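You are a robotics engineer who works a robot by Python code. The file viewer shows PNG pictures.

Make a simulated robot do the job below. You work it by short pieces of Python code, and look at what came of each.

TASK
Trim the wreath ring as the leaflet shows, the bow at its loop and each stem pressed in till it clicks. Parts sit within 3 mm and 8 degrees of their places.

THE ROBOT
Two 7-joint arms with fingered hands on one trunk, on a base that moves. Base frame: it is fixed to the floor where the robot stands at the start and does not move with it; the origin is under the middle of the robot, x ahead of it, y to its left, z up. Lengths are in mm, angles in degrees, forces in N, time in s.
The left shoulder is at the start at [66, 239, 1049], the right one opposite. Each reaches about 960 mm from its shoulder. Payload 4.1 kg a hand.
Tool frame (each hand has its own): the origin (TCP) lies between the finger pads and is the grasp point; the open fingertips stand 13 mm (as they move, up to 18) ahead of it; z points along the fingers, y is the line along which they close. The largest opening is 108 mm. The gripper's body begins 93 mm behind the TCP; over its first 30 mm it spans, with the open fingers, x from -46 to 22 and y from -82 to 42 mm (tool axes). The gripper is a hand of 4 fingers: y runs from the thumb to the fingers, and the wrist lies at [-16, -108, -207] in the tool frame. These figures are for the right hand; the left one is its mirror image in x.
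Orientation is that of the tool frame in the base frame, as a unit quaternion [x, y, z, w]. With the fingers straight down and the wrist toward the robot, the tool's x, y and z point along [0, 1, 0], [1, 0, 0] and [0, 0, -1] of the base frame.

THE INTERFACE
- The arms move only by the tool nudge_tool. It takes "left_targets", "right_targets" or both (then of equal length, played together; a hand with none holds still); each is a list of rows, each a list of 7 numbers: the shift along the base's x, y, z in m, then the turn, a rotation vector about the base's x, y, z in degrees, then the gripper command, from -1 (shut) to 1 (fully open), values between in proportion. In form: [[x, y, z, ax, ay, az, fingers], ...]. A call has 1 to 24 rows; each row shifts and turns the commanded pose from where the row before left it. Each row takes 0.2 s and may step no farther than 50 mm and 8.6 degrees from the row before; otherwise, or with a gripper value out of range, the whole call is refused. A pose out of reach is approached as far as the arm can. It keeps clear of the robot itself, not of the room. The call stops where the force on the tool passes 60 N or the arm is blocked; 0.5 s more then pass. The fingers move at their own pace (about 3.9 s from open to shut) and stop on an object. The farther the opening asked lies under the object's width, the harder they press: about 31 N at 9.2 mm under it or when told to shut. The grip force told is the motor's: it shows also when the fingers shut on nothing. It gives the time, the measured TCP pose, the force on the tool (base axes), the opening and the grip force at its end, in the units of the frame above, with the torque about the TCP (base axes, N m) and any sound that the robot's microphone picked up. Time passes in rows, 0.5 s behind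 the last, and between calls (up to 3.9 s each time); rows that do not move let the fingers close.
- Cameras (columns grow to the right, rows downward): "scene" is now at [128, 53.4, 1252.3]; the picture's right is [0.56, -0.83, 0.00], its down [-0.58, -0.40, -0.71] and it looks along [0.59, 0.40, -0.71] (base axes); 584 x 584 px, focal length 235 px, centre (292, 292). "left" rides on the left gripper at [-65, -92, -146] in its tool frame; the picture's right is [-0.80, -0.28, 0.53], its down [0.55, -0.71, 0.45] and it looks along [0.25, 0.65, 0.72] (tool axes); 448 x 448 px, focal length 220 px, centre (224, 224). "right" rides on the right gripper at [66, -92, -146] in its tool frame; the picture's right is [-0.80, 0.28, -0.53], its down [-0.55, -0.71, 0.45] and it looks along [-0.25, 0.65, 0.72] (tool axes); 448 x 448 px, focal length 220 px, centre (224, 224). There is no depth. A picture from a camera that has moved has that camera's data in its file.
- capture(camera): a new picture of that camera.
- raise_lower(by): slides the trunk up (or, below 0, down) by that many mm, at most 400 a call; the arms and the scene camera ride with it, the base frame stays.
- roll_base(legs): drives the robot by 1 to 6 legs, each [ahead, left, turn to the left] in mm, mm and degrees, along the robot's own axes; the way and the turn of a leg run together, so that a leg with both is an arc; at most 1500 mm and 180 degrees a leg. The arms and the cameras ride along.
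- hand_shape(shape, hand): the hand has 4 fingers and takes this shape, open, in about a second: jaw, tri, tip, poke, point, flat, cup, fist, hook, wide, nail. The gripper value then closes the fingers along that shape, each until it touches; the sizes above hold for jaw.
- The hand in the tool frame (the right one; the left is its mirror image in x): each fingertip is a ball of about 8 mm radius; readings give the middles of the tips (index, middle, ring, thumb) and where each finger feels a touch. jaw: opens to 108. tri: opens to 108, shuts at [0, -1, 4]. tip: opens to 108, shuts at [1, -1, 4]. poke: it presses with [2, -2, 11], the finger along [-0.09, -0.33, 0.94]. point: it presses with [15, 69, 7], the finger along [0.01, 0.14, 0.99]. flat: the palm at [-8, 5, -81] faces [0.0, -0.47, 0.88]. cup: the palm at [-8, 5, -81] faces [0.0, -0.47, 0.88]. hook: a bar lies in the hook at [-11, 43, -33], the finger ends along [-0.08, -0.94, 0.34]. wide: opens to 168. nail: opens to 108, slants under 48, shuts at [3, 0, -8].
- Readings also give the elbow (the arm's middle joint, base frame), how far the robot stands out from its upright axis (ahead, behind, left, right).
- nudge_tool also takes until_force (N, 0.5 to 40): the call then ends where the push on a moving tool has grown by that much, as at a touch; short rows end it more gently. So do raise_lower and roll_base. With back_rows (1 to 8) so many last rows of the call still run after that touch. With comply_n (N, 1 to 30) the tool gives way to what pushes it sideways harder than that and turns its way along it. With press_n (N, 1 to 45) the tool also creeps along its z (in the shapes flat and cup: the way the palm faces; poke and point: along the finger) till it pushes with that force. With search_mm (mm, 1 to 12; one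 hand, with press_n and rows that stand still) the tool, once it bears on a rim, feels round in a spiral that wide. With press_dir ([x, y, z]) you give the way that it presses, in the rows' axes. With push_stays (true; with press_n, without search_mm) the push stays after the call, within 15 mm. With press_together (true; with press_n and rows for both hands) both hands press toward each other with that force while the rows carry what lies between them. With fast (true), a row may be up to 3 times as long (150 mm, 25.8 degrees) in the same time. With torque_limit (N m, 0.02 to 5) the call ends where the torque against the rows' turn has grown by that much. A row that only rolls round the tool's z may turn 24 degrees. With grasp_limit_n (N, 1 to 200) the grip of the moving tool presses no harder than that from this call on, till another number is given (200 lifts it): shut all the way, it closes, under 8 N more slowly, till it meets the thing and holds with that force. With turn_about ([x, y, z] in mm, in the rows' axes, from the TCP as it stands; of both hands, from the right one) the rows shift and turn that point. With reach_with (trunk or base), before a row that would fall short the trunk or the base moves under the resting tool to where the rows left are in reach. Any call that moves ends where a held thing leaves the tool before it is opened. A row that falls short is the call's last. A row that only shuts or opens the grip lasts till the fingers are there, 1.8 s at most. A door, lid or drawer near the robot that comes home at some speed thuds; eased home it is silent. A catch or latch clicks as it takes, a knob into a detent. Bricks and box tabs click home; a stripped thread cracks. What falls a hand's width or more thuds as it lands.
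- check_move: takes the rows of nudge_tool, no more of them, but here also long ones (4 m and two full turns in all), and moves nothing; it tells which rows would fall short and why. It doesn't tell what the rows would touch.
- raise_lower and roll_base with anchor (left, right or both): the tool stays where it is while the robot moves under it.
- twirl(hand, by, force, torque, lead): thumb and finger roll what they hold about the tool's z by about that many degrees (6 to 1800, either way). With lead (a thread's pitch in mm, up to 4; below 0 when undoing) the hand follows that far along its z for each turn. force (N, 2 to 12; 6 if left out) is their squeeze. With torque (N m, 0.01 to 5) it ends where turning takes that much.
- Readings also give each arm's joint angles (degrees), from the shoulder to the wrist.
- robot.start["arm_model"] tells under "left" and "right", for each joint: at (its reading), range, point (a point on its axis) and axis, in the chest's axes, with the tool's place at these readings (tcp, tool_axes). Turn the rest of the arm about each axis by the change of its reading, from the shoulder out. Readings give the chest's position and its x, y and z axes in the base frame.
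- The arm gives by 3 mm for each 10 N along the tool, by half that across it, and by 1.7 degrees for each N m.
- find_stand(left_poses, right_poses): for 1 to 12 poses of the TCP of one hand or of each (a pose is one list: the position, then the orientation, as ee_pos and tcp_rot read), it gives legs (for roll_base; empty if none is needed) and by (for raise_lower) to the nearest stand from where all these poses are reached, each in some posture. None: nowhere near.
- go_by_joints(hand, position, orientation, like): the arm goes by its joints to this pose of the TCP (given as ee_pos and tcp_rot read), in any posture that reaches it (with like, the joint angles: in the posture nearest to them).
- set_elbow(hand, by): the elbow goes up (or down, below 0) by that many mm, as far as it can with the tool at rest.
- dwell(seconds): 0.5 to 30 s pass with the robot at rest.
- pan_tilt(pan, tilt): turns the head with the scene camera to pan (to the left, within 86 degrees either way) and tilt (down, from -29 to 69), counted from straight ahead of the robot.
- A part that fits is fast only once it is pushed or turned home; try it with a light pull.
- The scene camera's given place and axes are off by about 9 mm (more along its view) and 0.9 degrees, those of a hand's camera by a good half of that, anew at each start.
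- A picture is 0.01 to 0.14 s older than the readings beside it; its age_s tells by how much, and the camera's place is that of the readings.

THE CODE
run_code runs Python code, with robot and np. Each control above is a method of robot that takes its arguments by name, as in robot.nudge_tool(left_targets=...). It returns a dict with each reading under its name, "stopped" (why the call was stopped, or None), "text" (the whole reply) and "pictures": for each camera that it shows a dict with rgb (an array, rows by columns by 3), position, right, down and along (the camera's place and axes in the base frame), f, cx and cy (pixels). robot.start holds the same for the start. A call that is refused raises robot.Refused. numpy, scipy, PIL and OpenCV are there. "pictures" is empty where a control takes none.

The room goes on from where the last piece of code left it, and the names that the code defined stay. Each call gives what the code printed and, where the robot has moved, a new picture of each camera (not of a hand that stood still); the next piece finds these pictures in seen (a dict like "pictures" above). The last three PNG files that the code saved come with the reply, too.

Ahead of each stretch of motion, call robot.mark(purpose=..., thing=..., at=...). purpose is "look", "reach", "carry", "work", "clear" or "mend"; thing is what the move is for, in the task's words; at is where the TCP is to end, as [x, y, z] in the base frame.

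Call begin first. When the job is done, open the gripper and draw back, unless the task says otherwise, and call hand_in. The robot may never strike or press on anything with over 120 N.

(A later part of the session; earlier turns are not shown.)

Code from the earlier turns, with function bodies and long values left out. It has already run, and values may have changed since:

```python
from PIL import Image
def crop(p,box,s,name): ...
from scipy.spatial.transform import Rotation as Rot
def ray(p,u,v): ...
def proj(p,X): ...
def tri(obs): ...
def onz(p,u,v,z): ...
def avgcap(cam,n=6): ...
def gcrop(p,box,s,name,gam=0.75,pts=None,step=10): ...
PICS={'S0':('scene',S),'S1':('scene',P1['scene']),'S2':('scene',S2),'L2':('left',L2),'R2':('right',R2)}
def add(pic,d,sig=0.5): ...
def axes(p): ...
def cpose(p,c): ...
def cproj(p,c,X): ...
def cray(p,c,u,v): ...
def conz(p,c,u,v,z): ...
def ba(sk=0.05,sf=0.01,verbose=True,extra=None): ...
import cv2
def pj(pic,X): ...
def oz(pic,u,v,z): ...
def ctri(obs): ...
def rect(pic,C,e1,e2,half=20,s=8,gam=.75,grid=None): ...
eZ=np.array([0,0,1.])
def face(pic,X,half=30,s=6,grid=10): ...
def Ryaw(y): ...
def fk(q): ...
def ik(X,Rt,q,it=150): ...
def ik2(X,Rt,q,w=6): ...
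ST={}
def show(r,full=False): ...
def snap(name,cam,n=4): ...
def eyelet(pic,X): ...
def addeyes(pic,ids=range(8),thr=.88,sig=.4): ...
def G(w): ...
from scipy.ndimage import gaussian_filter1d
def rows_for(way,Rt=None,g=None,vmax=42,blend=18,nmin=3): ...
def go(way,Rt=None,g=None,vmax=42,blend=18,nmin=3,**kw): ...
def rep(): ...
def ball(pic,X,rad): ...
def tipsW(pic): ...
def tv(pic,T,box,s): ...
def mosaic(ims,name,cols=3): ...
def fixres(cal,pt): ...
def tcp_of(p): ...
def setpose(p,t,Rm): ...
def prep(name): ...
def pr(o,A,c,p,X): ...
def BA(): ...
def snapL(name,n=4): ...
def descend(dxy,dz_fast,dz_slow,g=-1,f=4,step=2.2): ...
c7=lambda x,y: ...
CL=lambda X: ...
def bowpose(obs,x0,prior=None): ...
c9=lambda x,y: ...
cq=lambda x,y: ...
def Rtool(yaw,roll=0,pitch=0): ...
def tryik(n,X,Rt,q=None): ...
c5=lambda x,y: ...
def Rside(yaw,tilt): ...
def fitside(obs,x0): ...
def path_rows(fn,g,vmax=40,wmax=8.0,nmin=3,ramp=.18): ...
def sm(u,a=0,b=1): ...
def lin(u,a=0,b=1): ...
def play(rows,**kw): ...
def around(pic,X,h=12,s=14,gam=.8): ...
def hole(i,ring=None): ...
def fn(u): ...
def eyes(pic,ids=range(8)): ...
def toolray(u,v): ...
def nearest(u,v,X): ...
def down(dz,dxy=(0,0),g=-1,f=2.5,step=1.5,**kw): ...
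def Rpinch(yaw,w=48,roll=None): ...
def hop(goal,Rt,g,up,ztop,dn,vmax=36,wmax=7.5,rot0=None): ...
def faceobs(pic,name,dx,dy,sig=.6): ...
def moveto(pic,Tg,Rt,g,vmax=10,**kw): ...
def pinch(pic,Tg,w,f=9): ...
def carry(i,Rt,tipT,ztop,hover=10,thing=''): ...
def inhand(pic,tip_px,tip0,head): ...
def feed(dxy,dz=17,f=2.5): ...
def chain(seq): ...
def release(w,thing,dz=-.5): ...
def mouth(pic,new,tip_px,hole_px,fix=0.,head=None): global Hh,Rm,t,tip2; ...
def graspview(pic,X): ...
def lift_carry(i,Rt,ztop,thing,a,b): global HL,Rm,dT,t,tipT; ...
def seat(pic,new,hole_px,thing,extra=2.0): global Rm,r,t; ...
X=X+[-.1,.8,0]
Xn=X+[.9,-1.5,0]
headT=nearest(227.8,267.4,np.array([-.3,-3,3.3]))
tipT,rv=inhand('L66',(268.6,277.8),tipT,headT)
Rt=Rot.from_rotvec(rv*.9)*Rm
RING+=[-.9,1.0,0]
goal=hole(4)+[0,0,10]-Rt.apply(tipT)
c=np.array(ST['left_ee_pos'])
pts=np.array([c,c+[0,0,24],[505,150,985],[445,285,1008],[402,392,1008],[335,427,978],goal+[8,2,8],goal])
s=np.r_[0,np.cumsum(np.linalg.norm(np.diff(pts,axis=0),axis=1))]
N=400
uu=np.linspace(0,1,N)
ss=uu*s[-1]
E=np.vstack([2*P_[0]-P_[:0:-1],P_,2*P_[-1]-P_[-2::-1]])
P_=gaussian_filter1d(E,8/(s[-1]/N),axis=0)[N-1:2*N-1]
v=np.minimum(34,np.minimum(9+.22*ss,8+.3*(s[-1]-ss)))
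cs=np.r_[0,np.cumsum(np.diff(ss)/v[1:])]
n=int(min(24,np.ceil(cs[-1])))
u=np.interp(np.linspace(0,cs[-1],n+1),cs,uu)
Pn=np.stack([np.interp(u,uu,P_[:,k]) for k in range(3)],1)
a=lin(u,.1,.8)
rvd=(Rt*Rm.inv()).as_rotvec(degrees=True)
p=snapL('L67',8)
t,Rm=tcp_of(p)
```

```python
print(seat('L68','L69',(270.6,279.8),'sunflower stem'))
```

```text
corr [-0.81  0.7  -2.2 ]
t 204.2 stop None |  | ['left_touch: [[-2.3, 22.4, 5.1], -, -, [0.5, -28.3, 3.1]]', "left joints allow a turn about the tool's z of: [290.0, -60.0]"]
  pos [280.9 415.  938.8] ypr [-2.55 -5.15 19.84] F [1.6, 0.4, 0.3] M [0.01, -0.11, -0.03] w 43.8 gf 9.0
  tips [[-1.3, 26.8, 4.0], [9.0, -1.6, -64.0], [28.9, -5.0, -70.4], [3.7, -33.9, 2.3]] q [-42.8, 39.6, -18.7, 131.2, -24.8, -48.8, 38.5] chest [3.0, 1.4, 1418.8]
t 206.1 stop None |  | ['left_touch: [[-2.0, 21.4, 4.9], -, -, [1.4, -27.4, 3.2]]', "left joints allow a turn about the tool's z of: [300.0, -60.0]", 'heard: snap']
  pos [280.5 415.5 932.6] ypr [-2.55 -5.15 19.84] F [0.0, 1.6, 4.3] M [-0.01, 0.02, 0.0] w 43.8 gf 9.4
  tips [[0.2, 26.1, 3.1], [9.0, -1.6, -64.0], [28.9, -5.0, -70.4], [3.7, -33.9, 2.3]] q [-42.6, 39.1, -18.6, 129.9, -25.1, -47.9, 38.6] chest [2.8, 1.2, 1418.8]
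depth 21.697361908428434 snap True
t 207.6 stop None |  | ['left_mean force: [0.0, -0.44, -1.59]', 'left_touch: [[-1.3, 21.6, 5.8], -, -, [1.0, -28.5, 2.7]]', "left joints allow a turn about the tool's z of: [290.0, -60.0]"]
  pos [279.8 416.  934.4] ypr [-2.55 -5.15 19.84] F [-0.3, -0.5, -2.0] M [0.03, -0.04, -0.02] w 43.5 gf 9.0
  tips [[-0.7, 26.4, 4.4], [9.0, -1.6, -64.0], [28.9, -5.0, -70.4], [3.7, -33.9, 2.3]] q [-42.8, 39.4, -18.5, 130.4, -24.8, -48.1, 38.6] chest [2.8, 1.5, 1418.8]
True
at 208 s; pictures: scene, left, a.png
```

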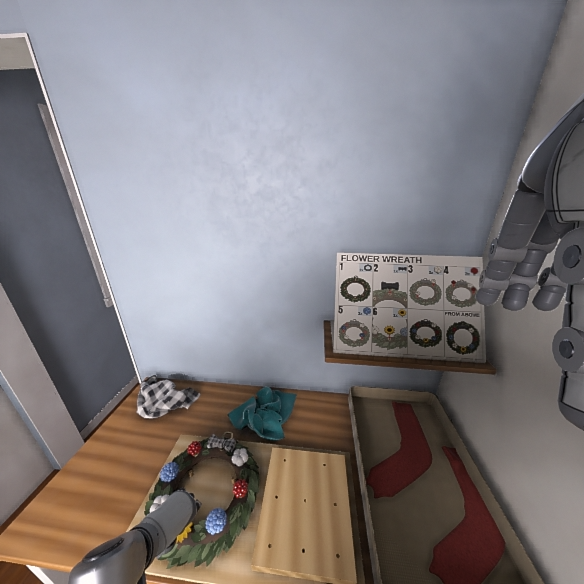

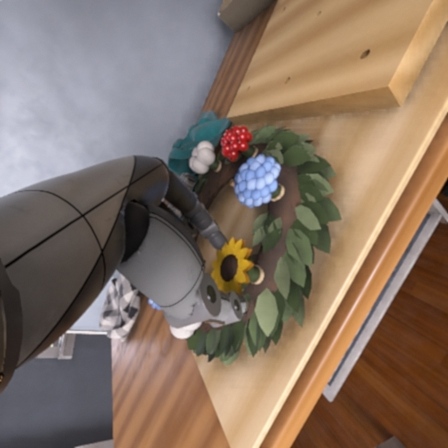

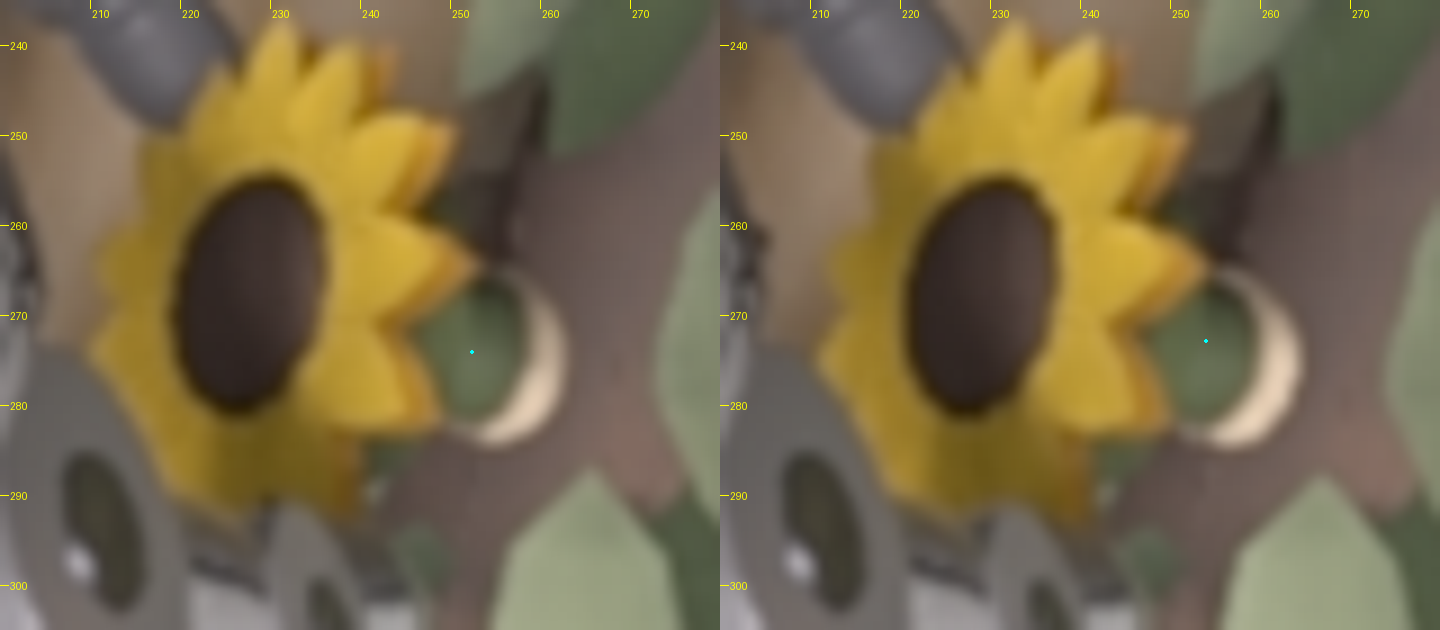

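```python
r=release(68,'sunflower stem',-1)
assert r['left_grip_width']>60
robot.mark(purpose='clear',thing='wreath',at=[350,650,1070])
c=np.array(ST['left_ee_pos'])
r=go([c+[0,0,38],[305,500,1010],[350,650,1070]],None,1,vmax=40,blend=10)
p=snapL('L70',8);snap('S70','scene',10);prep('S70')
rad=Ryaw(RING[2]).apply([0,1,0]);rt=np.cross(rad,eZ);C=np.r_[RING[:2],926]
im=rect('S70',C,rt,-rad,170,2.4,.75)
for i in range(8):
    d=hole(i)-C;cv2.circle(im,(int((d@rt+170)*2.4),int((170-d@rad)*2.4)),3,(0,255,255),-1)
mosaic([Image.fromarray(im),gcrop(PICS['S70'][1],(405,305,490,365),9,None,gam=.8,step=100)],'a.png',2)
```

```text
t 209.4 stop None |  | ["left joints allow a turn about the tool's z of: [290.0, -60.0]"]
  pos [280.9 416.  934.9] ypr [-2.53 -5.07 19.76] F [0.4, 0.1, 0.1] M [-0.02, -0.01, -0.04] w 70.2 gf 0.1
  tips [[0.2, 41.1, 4.3], [9.1, -3.7, -51.4], [27.1, -8.4, -60.4], [5.5, -43.5, 3.8]] q [-42.6, 39.4, -18.6, 130.4, -24.7, -48.3, 38.5] chest [2.8, 1.4, 1418.8]
t 212.1 stop None |  | ["left joints allow a turn about the tool's z of: [20.0, -280.0]"]
  pos [ 351.   651.7 1069.5] ypr [-2.48 -4.84 19.51] F [-0.7, 0.2, 0.3] M [0.01, 0.0, 0.0] w 100.0 gf 0.1
  tips [[0.1, 60.5, 2.5], [9.1, -3.7, -51.4], [27.1, -8.4, -60.4], [6.7, -61.9, 1.7]] q [-54.4, 74.1, 15.0, 120.6, 17.6, -29.1, 39.9] chest [1.8, 3.0, 1417.9]
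at 213 s; pictures: scene, left, a.png
```

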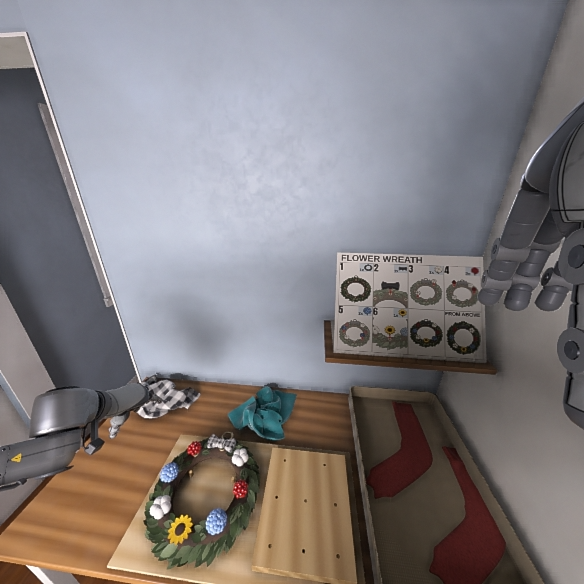

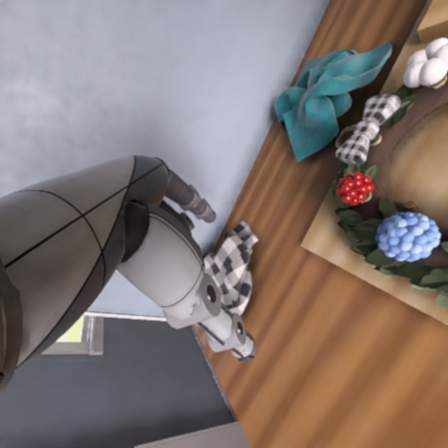

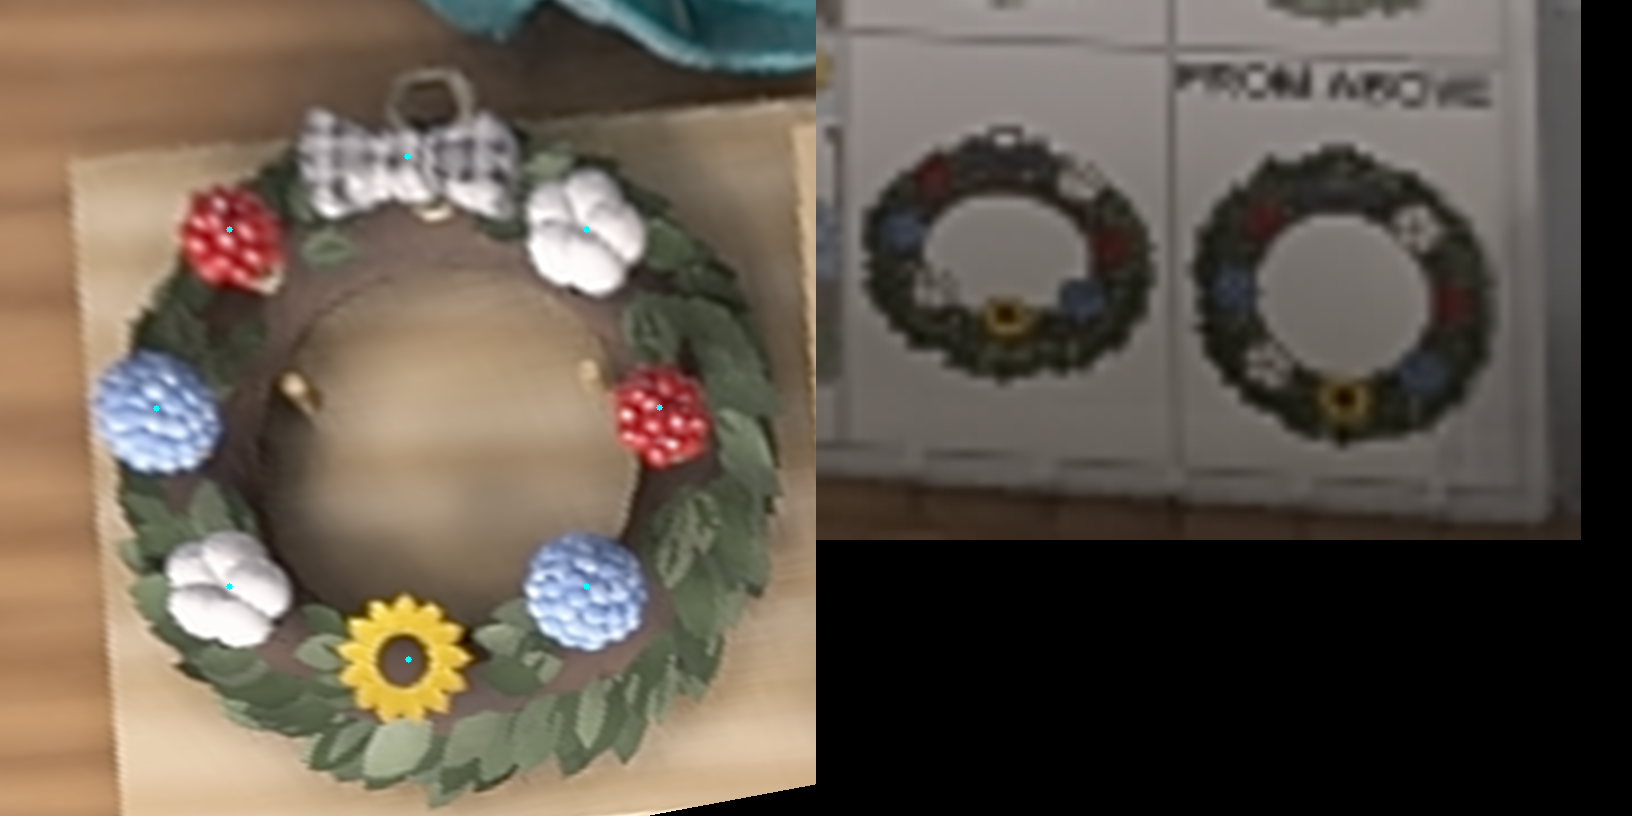

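Request:
hand_in()

```text
Handed in.
```

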